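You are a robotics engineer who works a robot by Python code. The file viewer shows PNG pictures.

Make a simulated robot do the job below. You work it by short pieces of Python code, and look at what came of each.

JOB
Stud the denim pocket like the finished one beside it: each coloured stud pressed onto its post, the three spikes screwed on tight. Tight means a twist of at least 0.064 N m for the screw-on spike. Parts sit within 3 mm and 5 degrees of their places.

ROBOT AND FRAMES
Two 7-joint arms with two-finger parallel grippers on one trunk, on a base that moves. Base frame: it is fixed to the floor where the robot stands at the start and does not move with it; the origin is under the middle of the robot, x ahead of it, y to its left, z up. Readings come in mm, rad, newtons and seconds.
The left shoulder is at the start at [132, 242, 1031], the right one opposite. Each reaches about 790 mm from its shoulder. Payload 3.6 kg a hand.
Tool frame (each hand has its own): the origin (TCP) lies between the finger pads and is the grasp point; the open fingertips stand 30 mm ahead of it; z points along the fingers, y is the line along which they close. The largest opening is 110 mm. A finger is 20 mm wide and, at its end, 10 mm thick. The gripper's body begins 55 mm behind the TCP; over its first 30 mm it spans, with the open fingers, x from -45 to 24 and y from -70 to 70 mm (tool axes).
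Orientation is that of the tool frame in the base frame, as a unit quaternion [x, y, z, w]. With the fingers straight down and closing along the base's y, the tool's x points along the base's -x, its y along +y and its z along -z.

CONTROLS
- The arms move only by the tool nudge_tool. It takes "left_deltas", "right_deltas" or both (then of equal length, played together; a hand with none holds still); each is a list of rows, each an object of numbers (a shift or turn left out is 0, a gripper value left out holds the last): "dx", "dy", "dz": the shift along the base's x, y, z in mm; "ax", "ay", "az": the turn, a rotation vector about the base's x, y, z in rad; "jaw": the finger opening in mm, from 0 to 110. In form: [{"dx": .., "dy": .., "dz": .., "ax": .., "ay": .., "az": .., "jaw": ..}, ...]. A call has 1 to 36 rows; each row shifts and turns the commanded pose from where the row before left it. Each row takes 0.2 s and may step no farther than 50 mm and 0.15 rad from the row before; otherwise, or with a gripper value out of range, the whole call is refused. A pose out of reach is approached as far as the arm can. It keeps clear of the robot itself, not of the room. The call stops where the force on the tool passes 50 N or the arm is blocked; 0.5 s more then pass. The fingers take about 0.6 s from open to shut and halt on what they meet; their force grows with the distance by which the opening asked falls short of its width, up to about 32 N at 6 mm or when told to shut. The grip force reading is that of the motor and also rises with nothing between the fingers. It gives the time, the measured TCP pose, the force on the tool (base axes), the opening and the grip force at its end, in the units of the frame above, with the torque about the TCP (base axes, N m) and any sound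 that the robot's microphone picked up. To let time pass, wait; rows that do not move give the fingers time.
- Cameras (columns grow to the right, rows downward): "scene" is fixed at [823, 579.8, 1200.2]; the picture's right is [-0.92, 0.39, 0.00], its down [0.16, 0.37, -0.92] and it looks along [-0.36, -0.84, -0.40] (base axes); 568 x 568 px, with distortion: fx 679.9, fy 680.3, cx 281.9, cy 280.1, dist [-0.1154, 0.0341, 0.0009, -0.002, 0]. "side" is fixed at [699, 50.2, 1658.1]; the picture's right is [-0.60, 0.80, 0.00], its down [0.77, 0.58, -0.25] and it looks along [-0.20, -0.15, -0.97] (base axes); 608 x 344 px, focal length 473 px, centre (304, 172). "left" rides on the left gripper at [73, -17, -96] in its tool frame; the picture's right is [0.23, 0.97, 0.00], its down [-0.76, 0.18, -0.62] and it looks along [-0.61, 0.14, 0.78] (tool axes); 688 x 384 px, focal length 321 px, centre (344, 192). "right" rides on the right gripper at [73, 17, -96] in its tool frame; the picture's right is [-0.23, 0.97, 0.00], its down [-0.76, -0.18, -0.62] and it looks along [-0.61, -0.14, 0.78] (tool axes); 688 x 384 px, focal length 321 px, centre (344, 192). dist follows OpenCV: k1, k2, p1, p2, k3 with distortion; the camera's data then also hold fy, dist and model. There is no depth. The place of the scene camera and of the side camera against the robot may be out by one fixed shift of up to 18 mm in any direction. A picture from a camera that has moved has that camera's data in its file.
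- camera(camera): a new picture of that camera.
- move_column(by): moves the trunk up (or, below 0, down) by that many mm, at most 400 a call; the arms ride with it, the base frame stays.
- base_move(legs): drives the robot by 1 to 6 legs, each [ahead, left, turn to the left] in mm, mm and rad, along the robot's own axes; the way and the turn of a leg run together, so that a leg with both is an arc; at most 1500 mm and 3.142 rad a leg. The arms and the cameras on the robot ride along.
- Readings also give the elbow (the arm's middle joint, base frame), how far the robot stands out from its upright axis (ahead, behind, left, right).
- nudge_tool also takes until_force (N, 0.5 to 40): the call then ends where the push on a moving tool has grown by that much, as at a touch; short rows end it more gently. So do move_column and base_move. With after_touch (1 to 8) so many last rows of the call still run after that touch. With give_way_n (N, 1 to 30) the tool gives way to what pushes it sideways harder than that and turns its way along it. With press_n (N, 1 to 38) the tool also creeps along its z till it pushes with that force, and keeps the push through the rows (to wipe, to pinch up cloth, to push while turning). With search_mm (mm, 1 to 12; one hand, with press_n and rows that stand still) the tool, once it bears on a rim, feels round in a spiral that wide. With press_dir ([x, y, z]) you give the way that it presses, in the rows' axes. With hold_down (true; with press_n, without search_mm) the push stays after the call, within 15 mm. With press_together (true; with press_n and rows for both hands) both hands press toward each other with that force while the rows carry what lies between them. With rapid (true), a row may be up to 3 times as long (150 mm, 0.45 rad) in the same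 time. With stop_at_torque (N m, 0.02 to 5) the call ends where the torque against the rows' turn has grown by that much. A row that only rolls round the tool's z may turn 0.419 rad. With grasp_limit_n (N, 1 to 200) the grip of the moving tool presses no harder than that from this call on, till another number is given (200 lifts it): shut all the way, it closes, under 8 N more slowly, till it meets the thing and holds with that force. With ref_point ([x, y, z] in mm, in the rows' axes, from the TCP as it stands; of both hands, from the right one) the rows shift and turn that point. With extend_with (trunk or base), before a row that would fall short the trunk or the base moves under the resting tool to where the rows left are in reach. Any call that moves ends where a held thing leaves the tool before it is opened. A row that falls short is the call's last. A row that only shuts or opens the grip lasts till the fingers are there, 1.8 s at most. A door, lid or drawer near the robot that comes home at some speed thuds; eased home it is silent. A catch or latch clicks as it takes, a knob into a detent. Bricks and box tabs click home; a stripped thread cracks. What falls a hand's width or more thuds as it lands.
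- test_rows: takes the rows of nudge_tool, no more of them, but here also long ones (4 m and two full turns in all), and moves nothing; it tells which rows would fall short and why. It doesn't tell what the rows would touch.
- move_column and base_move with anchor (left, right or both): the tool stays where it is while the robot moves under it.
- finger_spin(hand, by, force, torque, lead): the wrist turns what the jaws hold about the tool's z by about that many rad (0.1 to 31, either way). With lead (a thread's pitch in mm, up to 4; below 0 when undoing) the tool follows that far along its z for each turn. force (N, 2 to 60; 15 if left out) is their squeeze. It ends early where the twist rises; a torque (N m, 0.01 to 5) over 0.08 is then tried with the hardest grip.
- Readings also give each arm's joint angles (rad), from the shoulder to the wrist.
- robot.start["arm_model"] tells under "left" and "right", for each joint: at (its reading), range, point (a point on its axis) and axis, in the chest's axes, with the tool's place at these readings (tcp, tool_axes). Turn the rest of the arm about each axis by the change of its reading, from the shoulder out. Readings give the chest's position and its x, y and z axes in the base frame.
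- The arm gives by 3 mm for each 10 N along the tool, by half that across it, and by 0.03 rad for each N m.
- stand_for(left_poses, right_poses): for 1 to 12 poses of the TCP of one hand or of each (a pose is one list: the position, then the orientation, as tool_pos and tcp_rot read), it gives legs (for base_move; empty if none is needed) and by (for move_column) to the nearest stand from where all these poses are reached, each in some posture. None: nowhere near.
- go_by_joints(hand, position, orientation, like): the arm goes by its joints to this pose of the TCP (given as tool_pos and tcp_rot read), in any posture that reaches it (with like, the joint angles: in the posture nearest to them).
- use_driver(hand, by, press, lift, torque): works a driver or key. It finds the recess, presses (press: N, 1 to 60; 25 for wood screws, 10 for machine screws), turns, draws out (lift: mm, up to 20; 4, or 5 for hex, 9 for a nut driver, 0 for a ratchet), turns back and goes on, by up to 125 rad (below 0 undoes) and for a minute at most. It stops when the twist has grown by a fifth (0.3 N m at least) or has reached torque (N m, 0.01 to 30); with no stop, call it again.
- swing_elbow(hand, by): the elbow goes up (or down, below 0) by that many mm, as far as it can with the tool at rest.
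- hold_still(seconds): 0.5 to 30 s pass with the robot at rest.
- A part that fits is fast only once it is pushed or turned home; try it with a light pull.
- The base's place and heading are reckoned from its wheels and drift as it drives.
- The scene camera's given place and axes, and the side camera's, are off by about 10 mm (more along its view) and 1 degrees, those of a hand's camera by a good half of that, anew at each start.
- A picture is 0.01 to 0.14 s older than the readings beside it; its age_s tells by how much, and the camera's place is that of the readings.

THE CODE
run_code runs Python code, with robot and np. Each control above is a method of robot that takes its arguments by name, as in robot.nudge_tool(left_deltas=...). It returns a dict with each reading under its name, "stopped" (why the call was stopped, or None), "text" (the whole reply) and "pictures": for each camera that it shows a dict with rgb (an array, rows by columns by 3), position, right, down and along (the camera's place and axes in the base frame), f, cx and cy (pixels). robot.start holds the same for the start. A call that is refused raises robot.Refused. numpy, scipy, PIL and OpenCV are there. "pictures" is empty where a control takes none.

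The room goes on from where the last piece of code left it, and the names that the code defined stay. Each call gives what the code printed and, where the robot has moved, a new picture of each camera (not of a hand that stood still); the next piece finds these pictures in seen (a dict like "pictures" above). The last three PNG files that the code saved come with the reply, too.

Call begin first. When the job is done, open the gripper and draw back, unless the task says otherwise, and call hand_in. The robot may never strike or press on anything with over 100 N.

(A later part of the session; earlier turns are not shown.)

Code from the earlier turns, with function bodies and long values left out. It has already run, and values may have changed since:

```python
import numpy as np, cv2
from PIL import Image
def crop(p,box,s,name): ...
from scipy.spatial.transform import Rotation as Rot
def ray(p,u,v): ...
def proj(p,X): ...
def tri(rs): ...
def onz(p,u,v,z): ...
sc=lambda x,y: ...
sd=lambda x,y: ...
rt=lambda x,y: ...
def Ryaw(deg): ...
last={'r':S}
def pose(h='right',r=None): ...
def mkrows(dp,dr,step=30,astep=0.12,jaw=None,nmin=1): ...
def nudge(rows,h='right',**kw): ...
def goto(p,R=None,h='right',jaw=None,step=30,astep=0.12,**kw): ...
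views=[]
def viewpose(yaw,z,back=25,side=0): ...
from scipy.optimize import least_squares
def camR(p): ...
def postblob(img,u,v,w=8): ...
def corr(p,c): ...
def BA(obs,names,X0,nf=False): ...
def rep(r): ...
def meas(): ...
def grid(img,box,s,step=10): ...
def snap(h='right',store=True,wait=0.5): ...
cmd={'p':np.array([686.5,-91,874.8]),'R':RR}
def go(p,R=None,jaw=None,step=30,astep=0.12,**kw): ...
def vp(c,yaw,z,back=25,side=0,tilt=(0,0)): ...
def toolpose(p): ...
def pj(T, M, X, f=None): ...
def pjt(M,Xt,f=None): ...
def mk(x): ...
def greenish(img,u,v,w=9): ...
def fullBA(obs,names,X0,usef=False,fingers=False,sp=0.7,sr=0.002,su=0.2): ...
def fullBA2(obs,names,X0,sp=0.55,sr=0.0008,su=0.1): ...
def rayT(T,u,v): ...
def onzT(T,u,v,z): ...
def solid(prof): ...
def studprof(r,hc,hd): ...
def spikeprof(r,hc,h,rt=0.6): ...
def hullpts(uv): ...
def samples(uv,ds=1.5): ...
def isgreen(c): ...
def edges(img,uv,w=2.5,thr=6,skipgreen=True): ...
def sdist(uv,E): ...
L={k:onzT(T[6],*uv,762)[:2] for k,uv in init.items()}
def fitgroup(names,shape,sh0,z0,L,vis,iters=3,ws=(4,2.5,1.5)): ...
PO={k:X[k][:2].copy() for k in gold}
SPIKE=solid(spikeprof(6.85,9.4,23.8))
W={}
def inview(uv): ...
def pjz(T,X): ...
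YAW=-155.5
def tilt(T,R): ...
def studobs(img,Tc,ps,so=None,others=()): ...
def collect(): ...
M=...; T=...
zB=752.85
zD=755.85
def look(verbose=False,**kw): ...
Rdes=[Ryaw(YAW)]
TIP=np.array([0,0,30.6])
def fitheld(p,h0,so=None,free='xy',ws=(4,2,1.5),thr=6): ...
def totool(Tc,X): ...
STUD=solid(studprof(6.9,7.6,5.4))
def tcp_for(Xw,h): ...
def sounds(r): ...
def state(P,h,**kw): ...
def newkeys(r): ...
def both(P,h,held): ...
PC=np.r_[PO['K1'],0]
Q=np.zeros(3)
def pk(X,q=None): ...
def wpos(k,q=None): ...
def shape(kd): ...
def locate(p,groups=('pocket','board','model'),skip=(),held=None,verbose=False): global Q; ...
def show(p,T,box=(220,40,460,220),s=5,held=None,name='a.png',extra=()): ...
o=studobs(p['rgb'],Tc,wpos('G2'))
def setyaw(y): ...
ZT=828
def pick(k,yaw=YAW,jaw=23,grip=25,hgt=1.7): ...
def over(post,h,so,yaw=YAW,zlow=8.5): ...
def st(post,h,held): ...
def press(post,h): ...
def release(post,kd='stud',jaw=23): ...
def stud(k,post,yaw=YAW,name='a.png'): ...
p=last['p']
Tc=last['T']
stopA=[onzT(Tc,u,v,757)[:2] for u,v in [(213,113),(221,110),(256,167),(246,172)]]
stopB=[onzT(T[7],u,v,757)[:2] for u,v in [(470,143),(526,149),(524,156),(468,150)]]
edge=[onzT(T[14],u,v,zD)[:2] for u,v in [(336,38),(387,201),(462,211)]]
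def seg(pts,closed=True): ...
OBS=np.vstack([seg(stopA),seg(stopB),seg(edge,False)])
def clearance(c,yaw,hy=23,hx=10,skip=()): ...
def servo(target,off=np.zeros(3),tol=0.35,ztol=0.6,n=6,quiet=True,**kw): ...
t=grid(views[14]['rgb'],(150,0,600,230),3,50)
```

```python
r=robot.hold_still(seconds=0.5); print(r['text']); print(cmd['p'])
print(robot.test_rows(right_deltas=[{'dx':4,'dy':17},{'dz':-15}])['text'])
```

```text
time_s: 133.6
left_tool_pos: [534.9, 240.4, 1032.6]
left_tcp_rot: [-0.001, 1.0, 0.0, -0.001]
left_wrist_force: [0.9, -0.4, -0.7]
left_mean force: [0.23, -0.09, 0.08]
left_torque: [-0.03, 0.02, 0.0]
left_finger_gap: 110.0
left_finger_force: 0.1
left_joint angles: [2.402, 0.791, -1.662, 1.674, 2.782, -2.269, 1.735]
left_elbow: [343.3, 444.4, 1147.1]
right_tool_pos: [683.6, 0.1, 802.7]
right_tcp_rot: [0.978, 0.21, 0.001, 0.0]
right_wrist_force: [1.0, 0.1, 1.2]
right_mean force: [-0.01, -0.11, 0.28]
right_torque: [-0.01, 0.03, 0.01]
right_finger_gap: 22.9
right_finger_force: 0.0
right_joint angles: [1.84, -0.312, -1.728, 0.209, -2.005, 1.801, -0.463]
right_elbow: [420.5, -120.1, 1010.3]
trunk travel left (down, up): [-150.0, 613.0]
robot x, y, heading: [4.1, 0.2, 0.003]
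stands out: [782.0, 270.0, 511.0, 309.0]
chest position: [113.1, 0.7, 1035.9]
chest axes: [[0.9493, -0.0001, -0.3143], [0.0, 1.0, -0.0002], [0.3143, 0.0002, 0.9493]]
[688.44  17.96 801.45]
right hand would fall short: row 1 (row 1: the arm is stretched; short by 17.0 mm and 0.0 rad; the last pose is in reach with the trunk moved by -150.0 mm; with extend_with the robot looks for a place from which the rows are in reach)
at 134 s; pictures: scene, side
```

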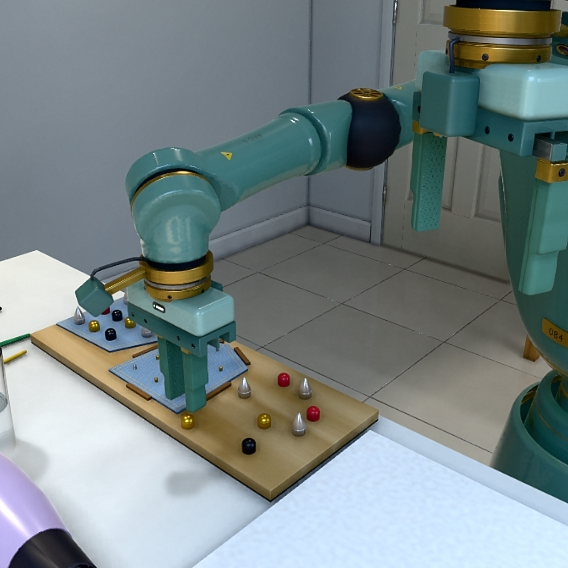

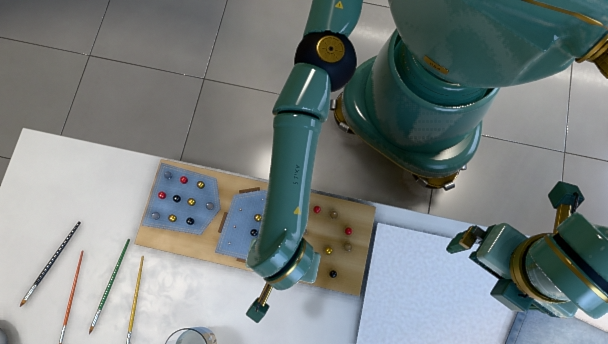

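```python
r=nudge([{'dx':-15,'dy':-15,'dz':25},{'dx':-15,'dy':-15,'dz':40},{'dz':45},{'dz':35}])
r=nudge([{'dz':30,'dx':-20}]*3,h='left')
print(r['right_tool_pos'],r['left_tool_pos'])
ps_=[[688,18,785,*Ryaw(-105).as_quat()],[644,80,785,*Ryaw(-155).as_quat()],[715,-107,785,*Ryaw(-155).as_quat()],[555,16,785,*Ryaw(-95).as_quat()],[688,18,835,*Ryaw(-105).as_quat()]]
print(robot.stand_for(right_poses=[[float(a) for a in q] for q in ps_])['text'])
r=robot.move_column(by=-100); last['r']=r; print(r['text'])
```

```text
[657.6, -27.6, 945.5] [514.6, 242.2, 1062.1]
legs: [[75.0, 75.0, 0.0]]
by: -100.0
time_s: 138.0
left_tool_pos: [562.5, 242.4, 904.6]
left_tcp_rot: [-0.006, 0.998, 0.0, -0.069]
left_wrist_force: [-0.2, 0.0, 0.1]
left_torque: [0.0, -0.01, 0.02]
left_finger_gap: 110.0
left_finger_force: 0.0
left_joint angles: [2.724, 0.761, -1.995, 1.693, 2.866, -2.082, 1.557]
left_elbow: [375.5, 441.2, 1072.7]
right_tool_pos: [654.9, -30.0, 849.0]
right_tcp_rot: [0.978, 0.208, 0.003, 0.0]
right_wrist_force: [0.0, 0.3, -0.1]
right_torque: [0.02, -0.02, -0.01]
right_finger_gap: 22.9
right_finger_force: 0.1
right_joint angles: [2.386, 0.145, -1.772, 1.182, -1.812, 1.902, -0.03]
right_elbow: [474.3, -257.8, 1029.5]
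trunk travel left (down, up): [-50.0, 713.0]
robot x, y, heading: [4.0, 0.2, 0.003]
stands out: [752.0, 270.0, 513.0, 330.0]
chest position: [161.3, -0.4, 934.8]
chest axes: [[0.8939, 0.0, -0.4483], [0.0, 1.0, -0.0001], [0.4483, 0.0001, 0.8939]]
the left hand was carried 47.0 mm aside
at 138 s; pictures: scene, right, left, side
```

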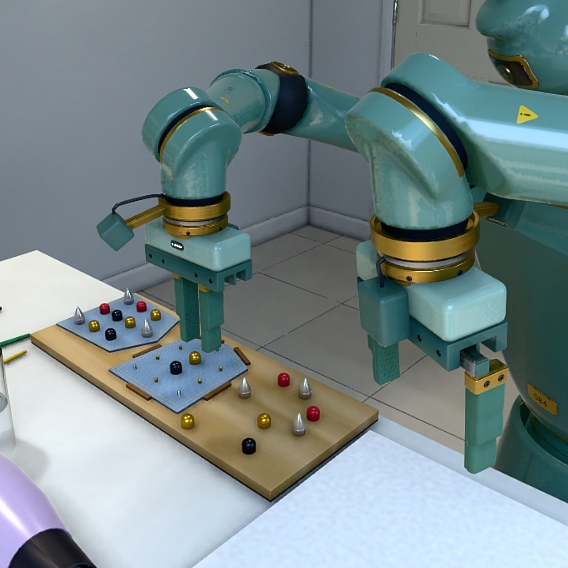

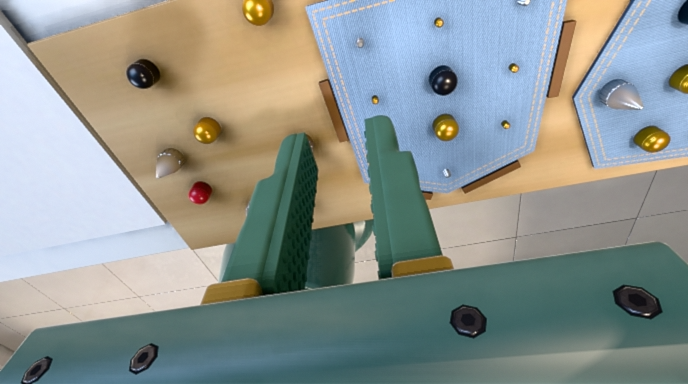

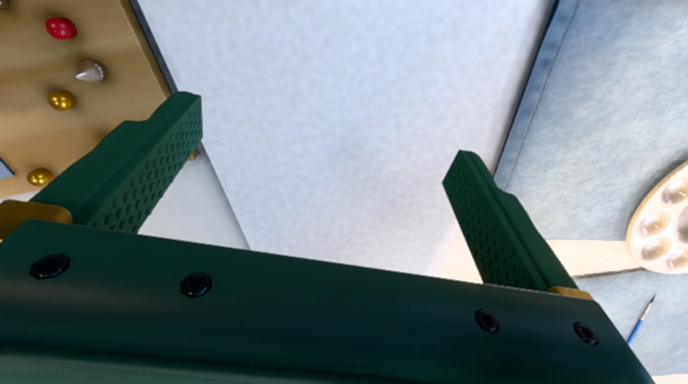

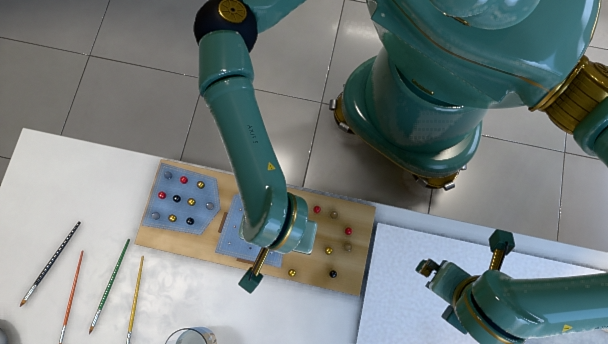

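```python
r=nudge([{'dz':30,'dy':25,'ay':-0.046}]*3,h='left'); print(r['left_tool_pos'],r['left_tcp_rot'])
p,Tc=look(verbose=True); print(Tc[0],tilt(Tc,Ryaw(YAW)))
cmd['p']=Tc[0].copy(); cmd['R']=Tc[1]
def test(p,R):
    return robot.test_rows(right_deltas=mkrows(np.array(p,float)-cmd['p'],(R*cmd['R'].inv()).as_rotvec()))['text']
for q,y in [((688,18,785),-105),((688,18,830),-105),((700,30,785),-105),((644,80,785),-155),((655,92,785),-155),((588,73,785),-165),((715,-107,785),-155),((555,16,785),-95)]:
    print(q,y,test(q,Ryaw(y)))
```

```text
[562.8, 246.6, 908.7] [-0.004, 0.998, -0.002, -0.066]
 loc [ 0.22 -0.02  0.39] [ 0.41 -0.06  0.9 ] Q [ 1.07  0.24 -0.14] [('R1', [0.1, 0.12]), ('G1', [0.16, 0.12]), ('R2', [-0.06, 0.05]), ('G3', [0.03, 0.04])] [('K1', 0.21), ('G2', 0.23), ('k2', 0.27), ('g1', 0.27), ('r2', 0.33), ('mG1', 0.1)]
[656.1  -30.01 846.2 ] [ 3.2  -4.85 -6.55]
(688, 18, 785) -105 every row is in reach
(688, 18, 830) -105 every row is in reach
(700, 30, 785) -105 every row is in reach
(644, 80, 785) -155 every row is in reach
(655, 92, 785) -155 every row is in reach
(588, 73, 785) -165 every row is in reach
(715, -107, 785) -155 every row is in reach
(555, 16, 785) -95 every row is in reach
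at 140 s; pictures: scene, left, side
```

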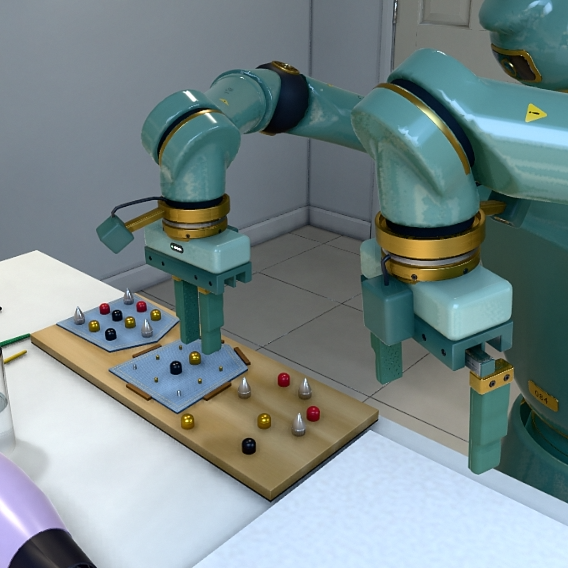

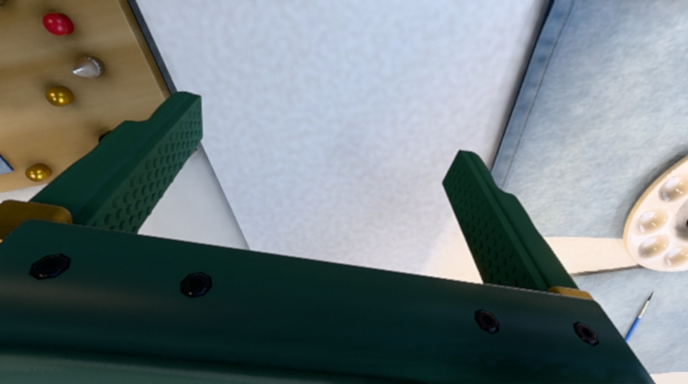

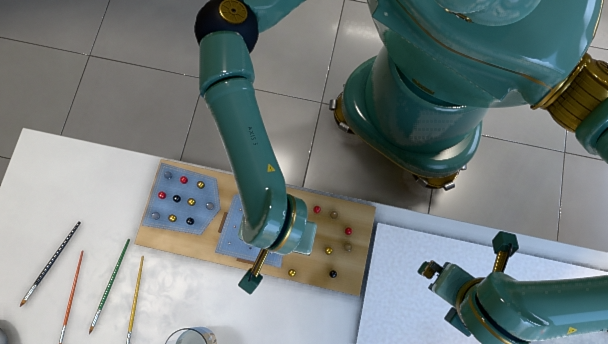

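```python
for rows in ([{'dz':30}]*3,[{'dy':30}]*3,[{'dx':25,'dy':25,'dz':15}]*3,[{'dy':30,'dz':20,'ax':0.08}]*3,[{'dy':30,'dz':20,'ax':-0.08}]*3,[{'dy':30,'dz':20,'ay':0.08}]*3):
    print(rows[0],robot.test_rows(left_deltas=rows)['text'])
```

```text
{'dz': 30} left hand would fall short: row 1, 2, 3 (row 1: joint 5 at its end (1 is at the shoulder); short by 30.0 mm and 0.0 rad; another posture of the arm reaches the last pose; with extend_with the robot looks for a place from which the rows are in reach)
{'dy': 30} every row is in reach
{'dx': 25, 'dy': 25, 'dz': 15} left hand would fall short: row 1, 2, 3 (row 1: joint 5 at its end (1 is at the shoulder); short by 35.0 mm and 0.0 rad; another posture of the arm reaches the last pose; with extend_with the robot looks for a place from which the rows are in reach)
{'dy': 30, 'dz': 20, 'ax': 0.08} left hand would fall short: row 1, 2, 3 (row 1: joint 5 at its end (1 is at the shoulder); short by 34.0 mm and 0.07 rad; another posture of the arm reaches the last pose; with extend_with the robot looks for a place from which the rows are in reach)
{'dy': 30, 'dz': 20, 'ax': -0.08} left hand would fall short: row 1, 2, 3 (row 1: joint 5 at its end (1 is at the shoulder); short by 34.0 mm and 0.07 rad; another posture of the arm reaches the last pose; with extend_with the robot looks for a place from which the rows are in reach)
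{'dy': 30, 'dz': 20, 'ay': 0.08} left hand would fall short: row 1, 2, 3 (row 1: joint 5 at its end (1 is at the shoulder); short by 36.0 mm and 0.087 rad; another posture of the arm reaches the last pose; with extend_with the robot looks for a place from which the rows are in reach)
at 140 s; pictures: scene, side
```

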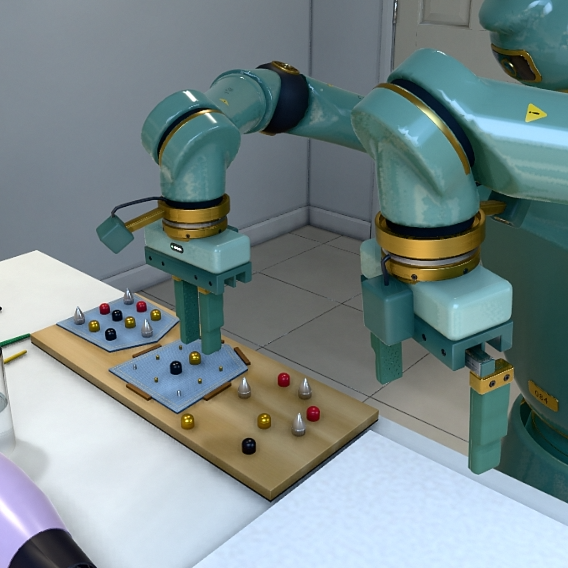

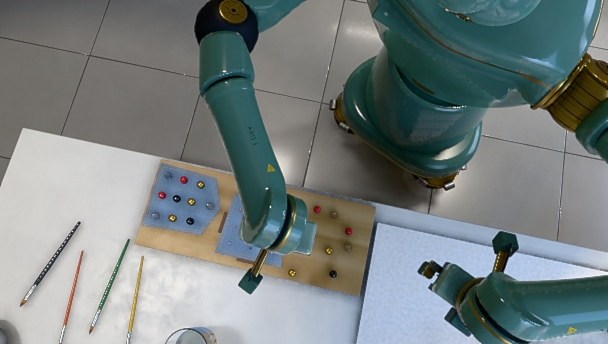

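```python
r=nudge([{'dy':30}]*3,h='left'); print(r['left_tool_pos'])
_pick=pick
def pick(k,yaw=YAW,jaw=23,**kw):
    assert clearance(W[k][1],yaw,hy=jaw/2+11.5,skip=(k,))>3.5
    return _pick(k,yaw,jaw,**kw)
go([660,-20,ZT+5],setyaw(-105))
stud('g3','G1',yaw=-105)
```

```text
[564.4, 336.8, 907.2]
pick g3 clearance 11.6
   servo [[0.46, 1.09, -0.48], [0.21, -0.41, 0.35]] n (1, 5) tilt [-2.  3. -3.]
   servo [[-0.73, -1.17, 1.15], [0.27, -0.14, -0.45]] n (1, 5) tilt [-2.  4. -3.]
   servo [[0.51, -0.58, -0.03]] n (0, 5) tilt [-3.  4. -3.]
   h0 [-0.54 -0.07 32.28] gap 13.0 22.0 [0.39, 0.23, 0.11]
   held [-0.86 -0.13 32.28] 41 0.12 13.0
   servo [[0.3, -0.63, 0.49]] n (5, 5) tilt [-1. -0.  4.]
   held [-0.99 -0.06 32.28] 41 0.15
   servo [[0.75, -0.17, -0.44], [0.04, -0.31, 0.44]] n (5, 4) tilt [-0. -1.  4.]
    795.3 [ 0.08 -0.23  6.35] [0.07 0.2  0.04] []
    793.9 [0.19 0.38 5.16] [-0.18 -0.05 -0.28] []
    792.5 [ 0.2  -0.17  3.45] [-0.14  0.09  0.25] []
    791.1 [ 0.3  -0.05  3.34] [-1.33 -0.26  1.76] []
    789.7 [0.13 0.04 1.12] [-1.21  0.13  1.02] []
    788.3 [-0.27 -0.05  0.02] [-0.48 -1.72  1.86] ['snap']
    786.9 [-0.28 -0.04 -0.  ] [-1.64 -1.67  4.14] ['snap']
    785.5 [-0.27 -0.05 -0.03] [-1.61 -1.88  5.55] ['snap']
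    784.1 [-0.29 -0.04 -0.11] [-1.84 -1.86 10.  ] ['snap']
    782.7 [-0.29 -0.04 -0.2 ] [-1.88 -2.42 12.43] ['snap']
ok True
   Q [0.9  0.42 0.23]
   seat px [0.15 0.15]
at 171 s; pictures: scene, right, left, side, a.png
```

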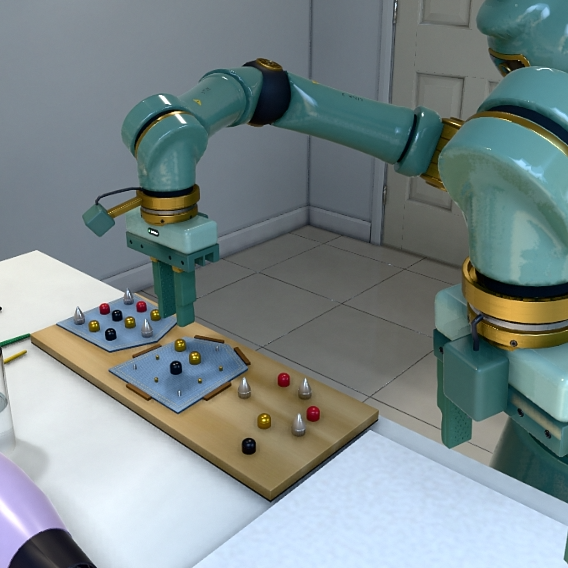

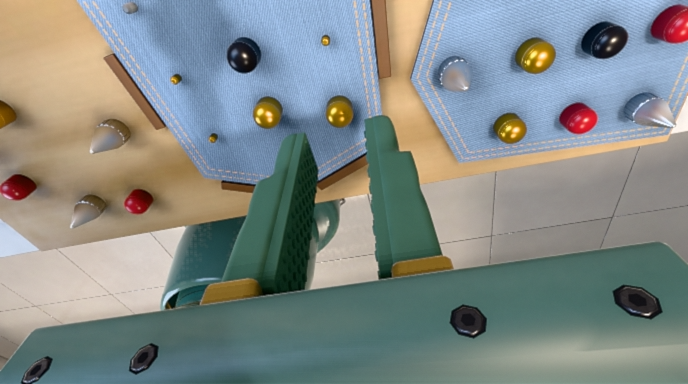

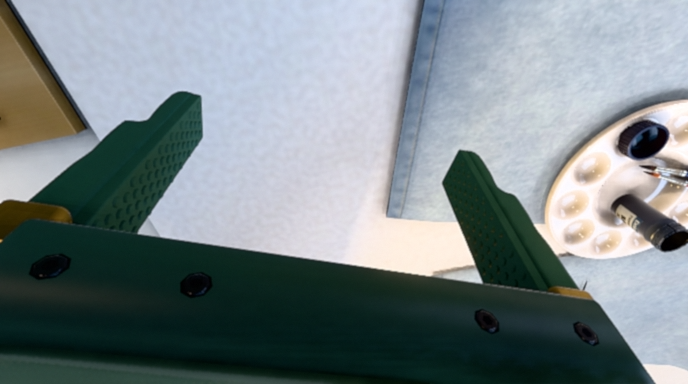

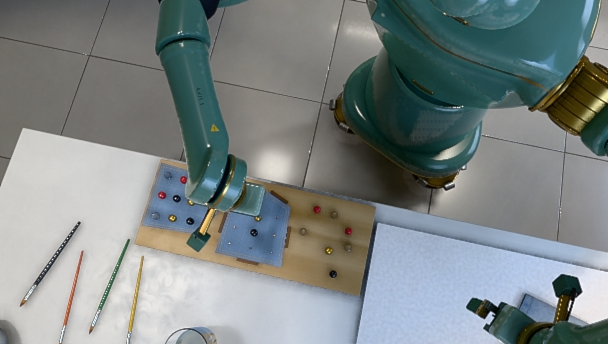

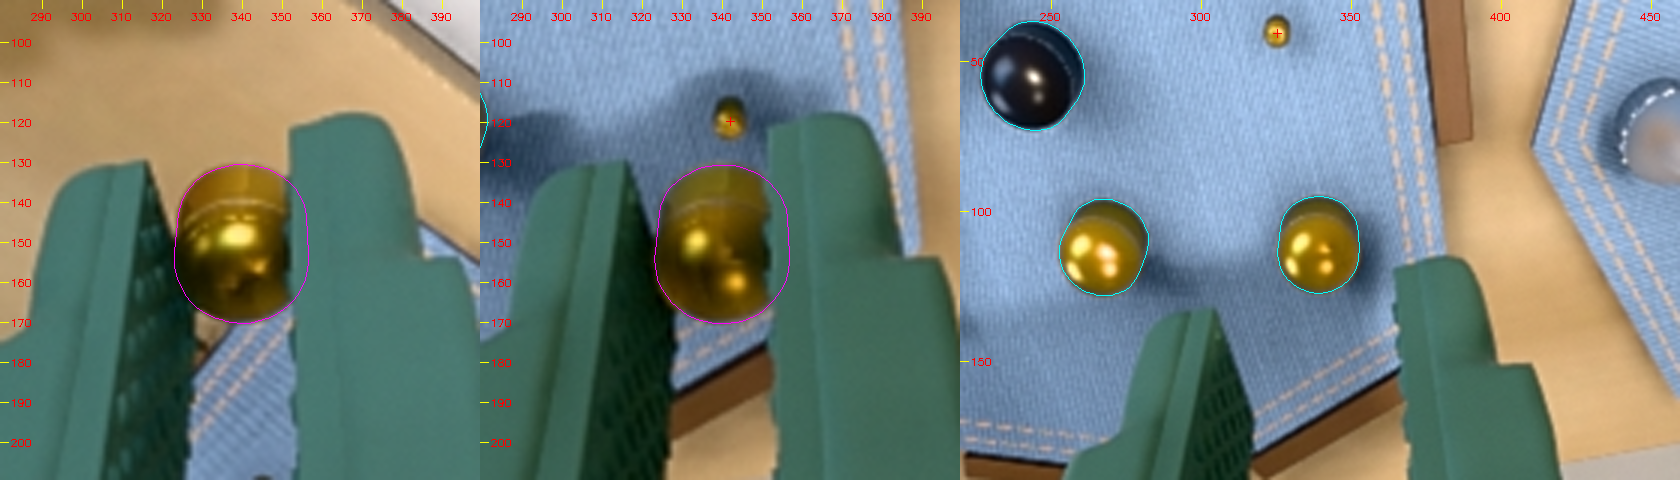

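```python
def stud(k,post,yaw=YAW,name='a.png',hgt=2.3):
    h=pick(k,yaw,hgt=hgt); h=over(post,h,STUD); last['h']=h
    ok=press(post,h); print('ok',ok)
    if ok:
        release(post,jaw=21); Image.fromarray(np.hstack([last['tpick'],last['tover'],last['tdone']])).save(name)
    return ok
if stud('k2','K2',yaw=-150): stud('g1','G3',yaw=-180,name='b.png')
```

```text
pick k2 clearance 24.2
   servo [[0.19, -0.11, -0.46]] n (3, 2) tilt [ 6. -2.  3.]
   servo [[-0.77, -0.31, -0.59], [0.39, -1.25, 0.16], [-0.16, -0.51, -0.42]] n (1, 1) tilt [ 1. -1.  3.]
   servo [[-0.05, -0.45, -0.62], [0.11, 0.57, -0.41]] n (1, 1) tilt [0. 1. 3.]
   h0 [ 2.37 -1.01 31.77] gap 12.9 21.2 [-0.07, 0.24, -0.41]
   held [ 1.59 -0.18 31.77] 43 0.14 12.9
   servo [[0.86, -0.78, 2.24], [0.52, 0.08, 0.12]] n (3, 3) tilt [4. 7. 4.]
   held [ 1.6  -0.16 31.77] 40 0.19
   servo [[0.68, -0.05, -0.11], [0.33, 0.79, -0.25], [-0.72, -0.24, -0.39], [-0.13, 0.25, -0.62]] n (3, 3) tilt [4. 8. 3.]
    796.3 [0.65 0.15 7.79] [ 0.12 -0.22  0.18] []
    794.9 [ 0.56 -0.91  6.59] [-0.1   0.15  0.13] []
    793.5 [0.14 0.14 4.9 ] [ 0.42  0.1  -0.44] []
    792.1 [ 0.21 -0.11  3.3 ] [-0.01 -0.16  0.31] []
    790.7 [-0.2   0.21  2.77] [-0.5  -0.62  0.72] []
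    789.3 [-0.24 -0.17  0.64] [-1.95  0.08  0.34] []
    787.9 [-0.21 -0.08  0.1 ] [-2.04 -0.07  1.08] []
    786.5 [-0.67 -0.1  -0.6 ] [-1.49 -1.14  3.26] ['snap']
    785.1 [-0.67 -0.11 -0.69] [ 0.   -1.45  6.13] ['snap']
    783.7 [-0.66 -0.11 -0.66] [-1.8  -1.18  8.48] ['snap']
    782.3 [-0.67 -0.1  -0.69] [ 0.11 -1.88 10.34] ['snap']
ok True
   Q [ 0.82  0.33 -0.26]
   seat px [-0.02  0.16]
pick g1 clearance 10.5
   servo [[0.19, -0.72, -1.26], [-0.0, 0.11, 0.66]] n (1, 3) tilt [0. 5. 8.]
   servo [[0.85, -0.54, 1.19], [0.7, -0.18, 0.69], [-0.34, -0.53, 0.29]] n (0, 3) tilt [-0.  6.  8.]
   servo [[-1.35, 0.15, -0.05], [0.23, 0.22, -0.15]] n (0, 3) tilt [0. 6. 8.]
   h0 [-0.36  0.27 33.64] gap 12.9 20.9 [0.1, -0.05, -0.15]
   held [-0.93 -0.24 33.64] 43 0.23 12.9
   servo [[0.27, -0.65, -1.45], [-0.01, 0.23, 0.43]] n (5, 1) tilt [3. 4. 4.]
   held [-1.04 -0.26 33.64] 40 0.16
   servo [[0.36, 0.51, 1.13], [0.15, -0.28, 0.63]] n (5, 1) tilt [1. 4. 5.]
    796.7 [ 0.16 -0.61  7.1 ] [0.03 0.2  0.33] []
    795.3 [-0.1  -0.07  5.11] [ 0.01 -0.22 -0.08] []
    793.9 [-0.39  0.39  4.21] [-0.06 -0.1  -0.1 ] []
    792.5 [-0.03 -0.25  2.85] [-0.21  0.11  0.59] []
    791.1 [-0.41  0.14  0.74] [-0.01 -0.16 -0.48] []
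    789.7 [-0.45 -0.35 -0.02] [-0.37  0.78  0.11] []
    788.3 [-0.27 -0.03 -1.09] [-1.73 -0.01  0.91] []
    786.9 [-0.71 -0.05 -0.86] [-2.67 -0.92  4.43] ['snap']
    785.5 [-0.72 -0.05 -0.9 ] [-2.12 -0.86  5.54] ['snap']
    784.1 [-0.71 -0.04 -0.94] [-2.13 -1.    9.  ] ['snap']
    782.7 [-0.67 -0.   -0.9 ] [-2.3  -1.26 12.11] ['snap']
ok True
   Q [ 1.14 -0.09 -0.11]
   seat px [-0.19  0.03]
at 238 s; pictures: scene, right, side, a.png, b.png
```

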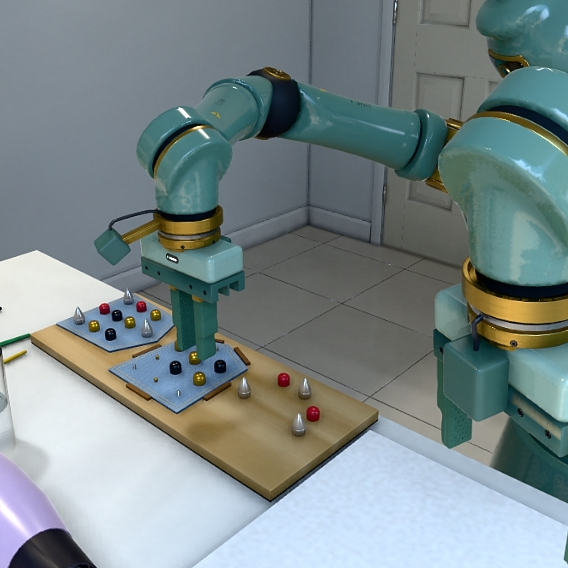

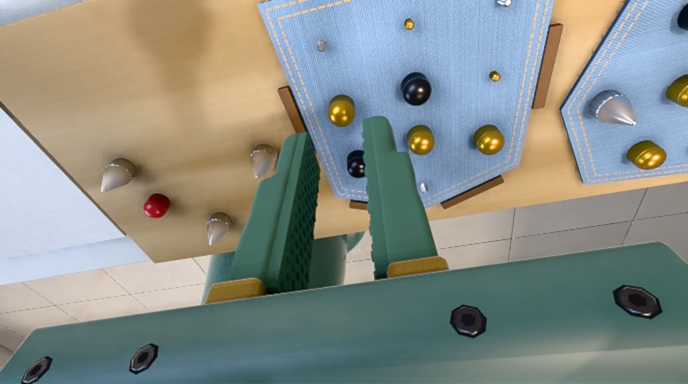

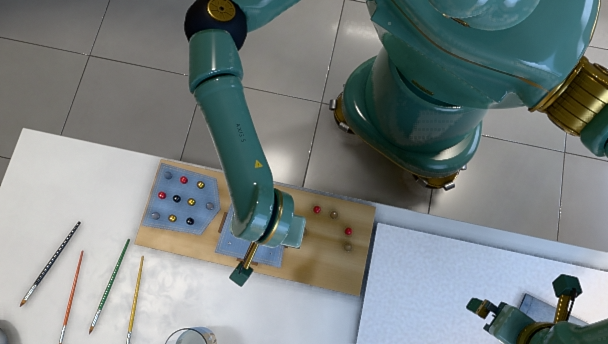

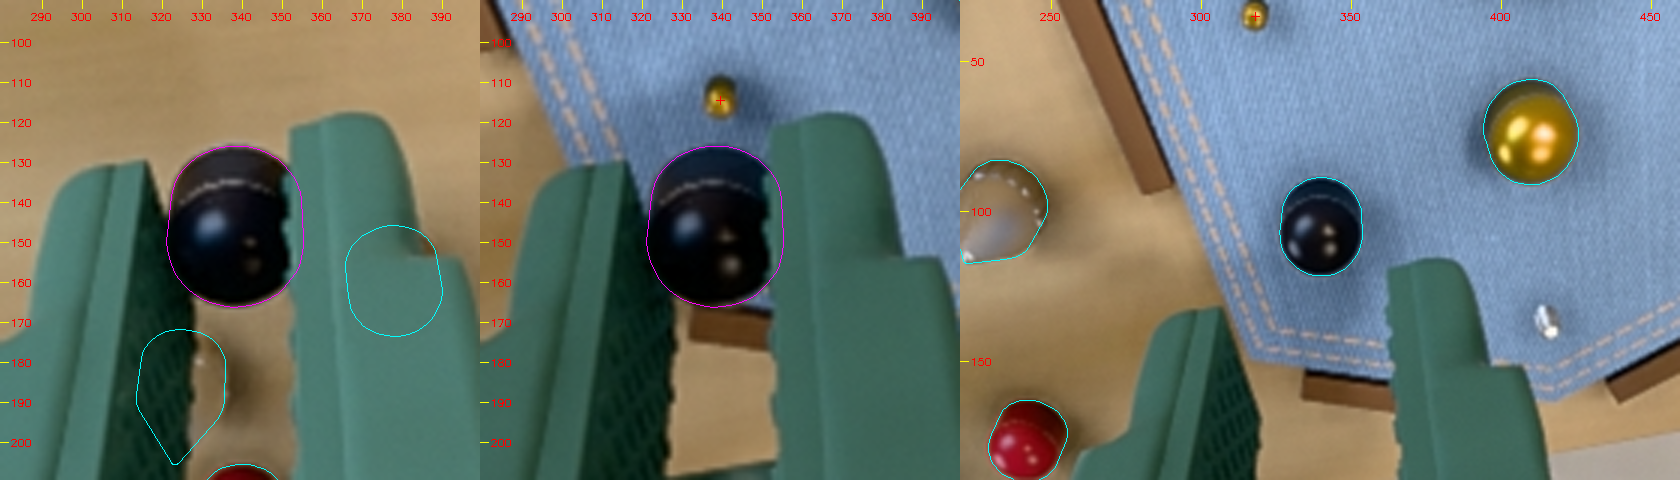

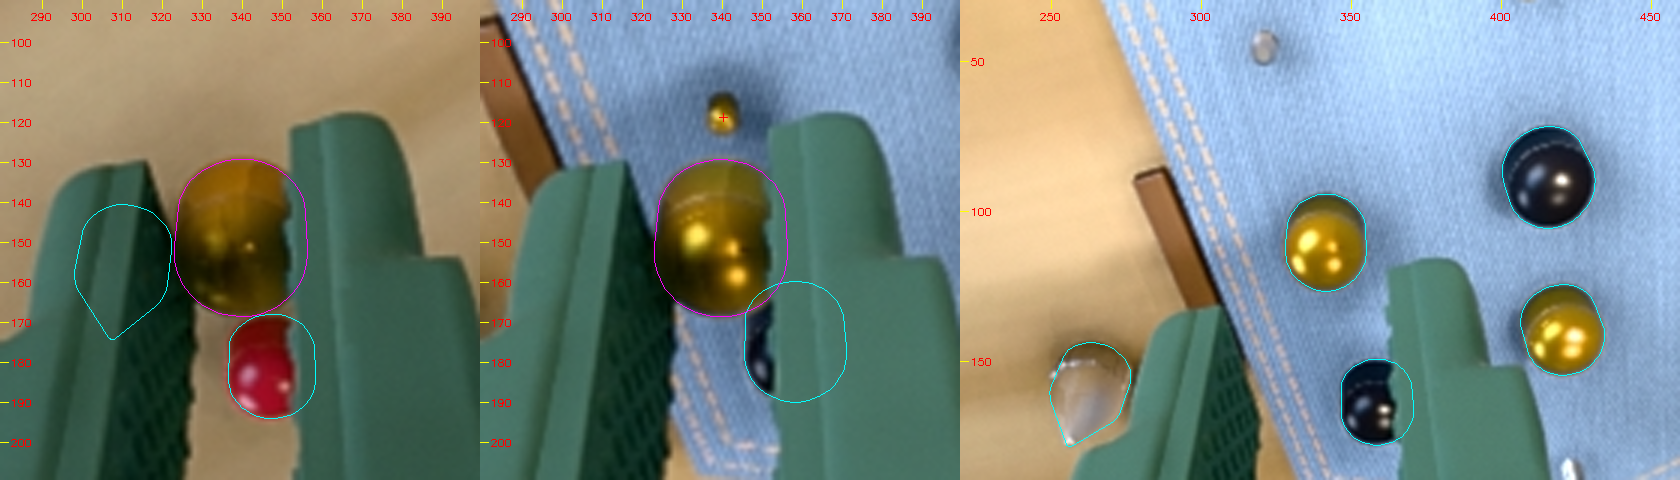

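```python
if stud('r2','R1',yaw=-140): stud('r1','R2',yaw=-98,name='b.png')
```

```text
pick r2 clearance 12.7
   servo [[1.48, -0.7, -0.47], [-0.31, -0.14, -0.05]] n (1, 2) tilt [-3.  1.  5.]
   servo [[-0.0, -0.29, 0.05]] n (0, 2) tilt [-4.  4.  5.]
   servo [[-0.66, -0.45, 0.17], [0.36, 0.28, -0.1]] n (0, 2) tilt [-4.  3.  5.]
   h0 [ 0.63  0.34 32.64] gap 13.1 21.4 [0.14, -0.28, 0.04]
   held [ 0.05 -0.41 32.64] 51 0.16 13.1
   servo [[1.6, 0.89, -0.81], [-0.22, -0.81, -0.18]] n (4, 7) tilt [2. 1. 4.]
   held [ 0.01 -0.31 32.64] 40 0.2
   servo [[-1.14, -0.38, 0.34], [-0.59, 0.17, 0.16], [0.37, 0.05, 0.04], [0.32, 0.14, 0.01], [-0.3, -0.01, 0.05]] n (4, 7) tilt [ 3. -0.  4.]
    795.1 [ 0.14 -0.59  6.29] [-0.25 -0.12 -0.3 ] []
    793.7 [-0.22  0.2   4.87] [ 0.41  0.11 -0.04] []
    792.3 [0.26 0.75 3.11] [-0.03 -0.49  0.28] []
    790.9 [-0.06  0.84  2.88] [ 0.04 -0.89  1.66] []
    789.5 [-0.17  0.69  2.6 ] [-1.01 -1.02  3.71] []
    788.1 [-0.4   0.51  2.28] [ 0.33 -2.71  5.5 ] []
    786.7 [-0.62 -0.1  -0.98] [-2.08 -2.32  1.6 ] ['snap']
    785.3 [-0.63 -0.08 -1.06] [ 0.92 -1.78  6.12] ['snap']
    783.9 [-0.64 -0.06 -1.1 ] [ 1.09 -1.95  8.39] ['snap']
    782.5 [-0.64 -0.07 -1.11] [-1.19 -1.59  9.74] ['snap']
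    781.1 [-0.54 -0.04 -1.67] [-0.86 -1.95 12.38] ['snap']
ok True
   Q [0.73 0.76 0.01]
   seat px [ 0.13 -0.05]
pick r1 clearance 13.2
   servo [[1.61, -0.65, -0.18], [-0.03, -0.39, 0.58]] n (6, 1) tilt [-4.  1.  4.]
   servo [[0.45, -0.62, 0.7], [-0.08, 0.64, 0.19]] n (4, 1) tilt [-4.  2.  5.]
   servo [[-0.0, 1.12, 0.04], [-0.78, -0.19, 0.3], [-0.21, 0.31, 0.04]] n (4, 1) tilt [-5.  1.  5.]
   h0 [ 0.07 -0.92 32.99] gap 13.0 21.9 [-0.41, -0.06, -0.23]
   held [-0.18 -0.05 32.99] 42 0.1 13.0
   servo [[0.63, -1.06, 0.56], [0.25, -0.22, 0.55]] n (2, 4) tilt [-2.  5.  2.]
   held [-0.4   0.08 32.99] 42 0.19
   servo [[1.08, -0.58, 0.09], [-0.31, 0.52, 0.08], [-0.43, -0.16, -0.41], [-0.42, -0.13, -0.37], [-0.46, -0.07, -0.36], [0.33, 0.41, -0.37], [0.52, -0.14, 0.5], [-0.72, -0.29, 0.1]] n (2, 2) tilt [-1.  6.  3.]
    796.4 [0.28 0.87 6.83] [ 0.09  0.19 -0.35] []
    795.0 [0.79 0.13 5.14] [-0.14 -0.03 -0.26] []
    793.6 [-0.22 -0.55  3.69] [ 0.26  0.04 -0.17] []
    792.2 [-0.49 -0.14  2.48] [ 0.3   0.34 -0.03] []
    790.8 [-0.42  0.14  0.6 ] [ 0.53 -0.29 -0.34] []
    789.4 [-0.48  0.13 -0.23] [ 0.7  -0.25  0.97] []
    788.0 [-0.11 -0.07  0.07] [-0.73 -1.24  4.78] ['snap']
    786.6 [-0.1  -0.04  0.07] [-1.13 -1.17  8.32] ['snap']
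    785.2 [-0.05 -0.07  0.05] [-0.77 -1.22  9.95] ['snap']
    783.8 [-0.04 -0.11 -0.01] [-0.76 -1.52 11.82] ['snap']
ok True
   Q [0.64 1.06 0.12]
   seat px [-0.08 -0.09]
at 312 s; pictures: scene, right, side, a.png, b.png
```

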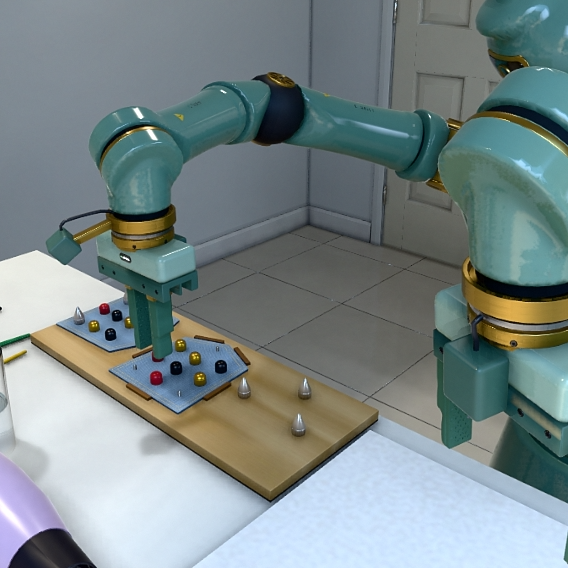

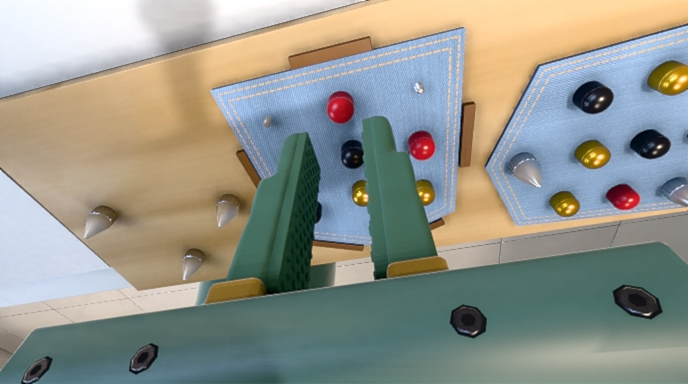

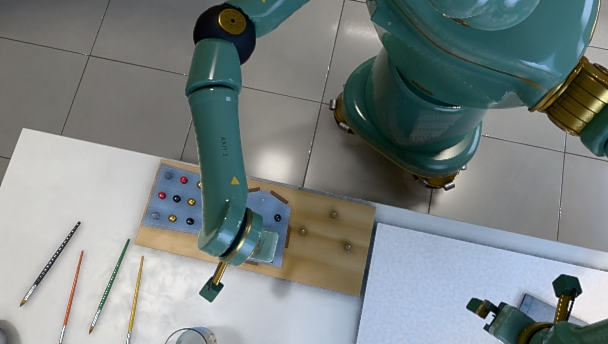

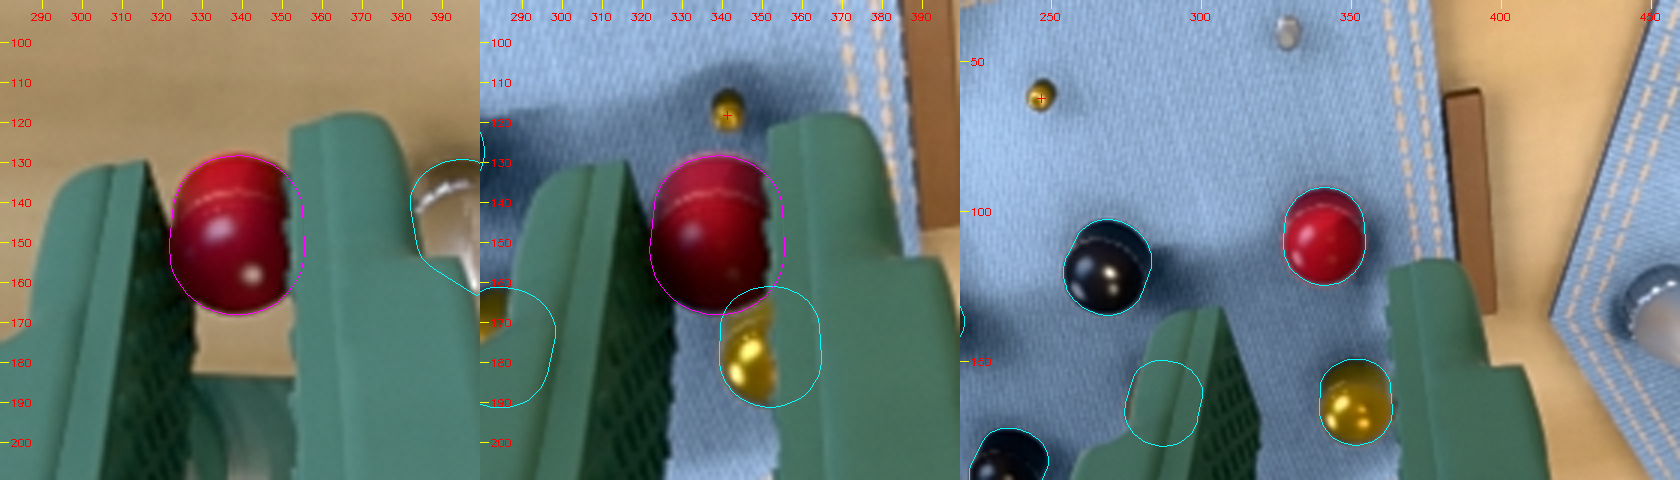

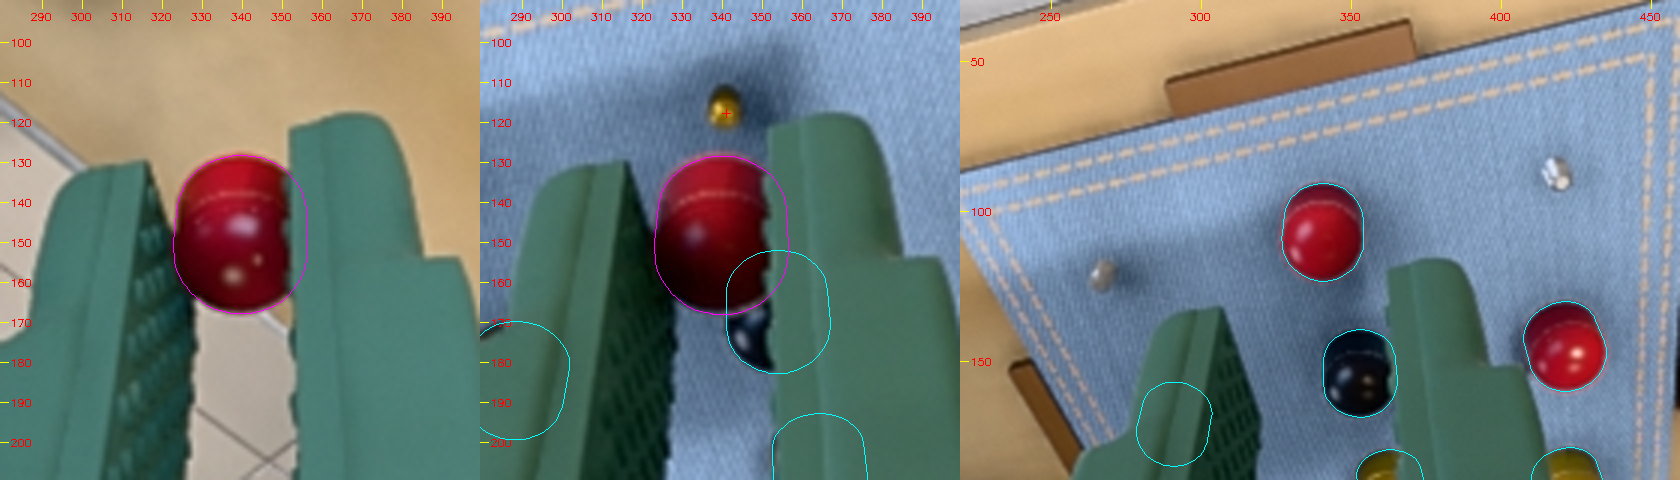

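```python
PO.update(S1=np.array([715.05,-107.3]),S3=np.array([681.6,-35.0]),S2=np.array([613.13,-110.0]))
SPIKE=solid([(7.0,0),(7.0,9.2),(0.7,23.9)])
h=pick('s1',yaw=-100,hgt=2.4)
Image.fromarray(show(last['p'],last['T'],(270,80,410,230),6,held=SPIKE*[1,1,-1]+h,name=None)).save('a.png')
P=pk(np.r_[PO['S2'],zD]); setyaw(YAW)
go(np.r_[tcp_for(P,h)[:2],cmd['p'][2]],Rdes[0]); go(np.r_[cmd['p'][:2],zD+29+h[2]])
held=SPIKE*[1,1,-1]+h
p,Tc,e=servo(lambda:pk(np.r_[PO['S2'],zD+29]),h,tol=0.8,ztol=1.2,n=1,held=held)
print(fitheld(p,h,SPIKE))
POST=solid([(1.75,0),(1.75,7)])
show(p,Tc,(270,80,410,230),6,held=held,name='b.png',extra=[POST+pk(np.r_[PO['S2'],zD])]);
```

```text
pick s1 clearance 34.8
   servo [[1.54, -1.18, -0.07], [-0.34, 0.08, -0.6]] n (4, 0) tilt [ 1. -0.  4.]
   servo [[0.9, 0.68, 0.23], [-0.26, 0.07, 0.79]] n (2, 0) tilt [-3.  1.  4.]
   servo [[0.25, 0.39, 0.43]] n (2, 0) tilt [-2. -1.  4.]
   h0 [ 0.04 -0.17 32.83] gap 13.0 21.4 [0.07, 0.22, 0.35]
   held [-0.09 -0.12 32.83] 47 0.22 13.0
   servo [[1.52, 0.77, 0.53], [-0.26, -0.57, 0.19]] n (3, 1) tilt [1. 1. 7.]
(array([ 0.1 ,  0.09, 32.83]), 41, np.float64(0.3987756480283906))
at 327 s; pictures: scene, right, side, a.png, b.png
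```

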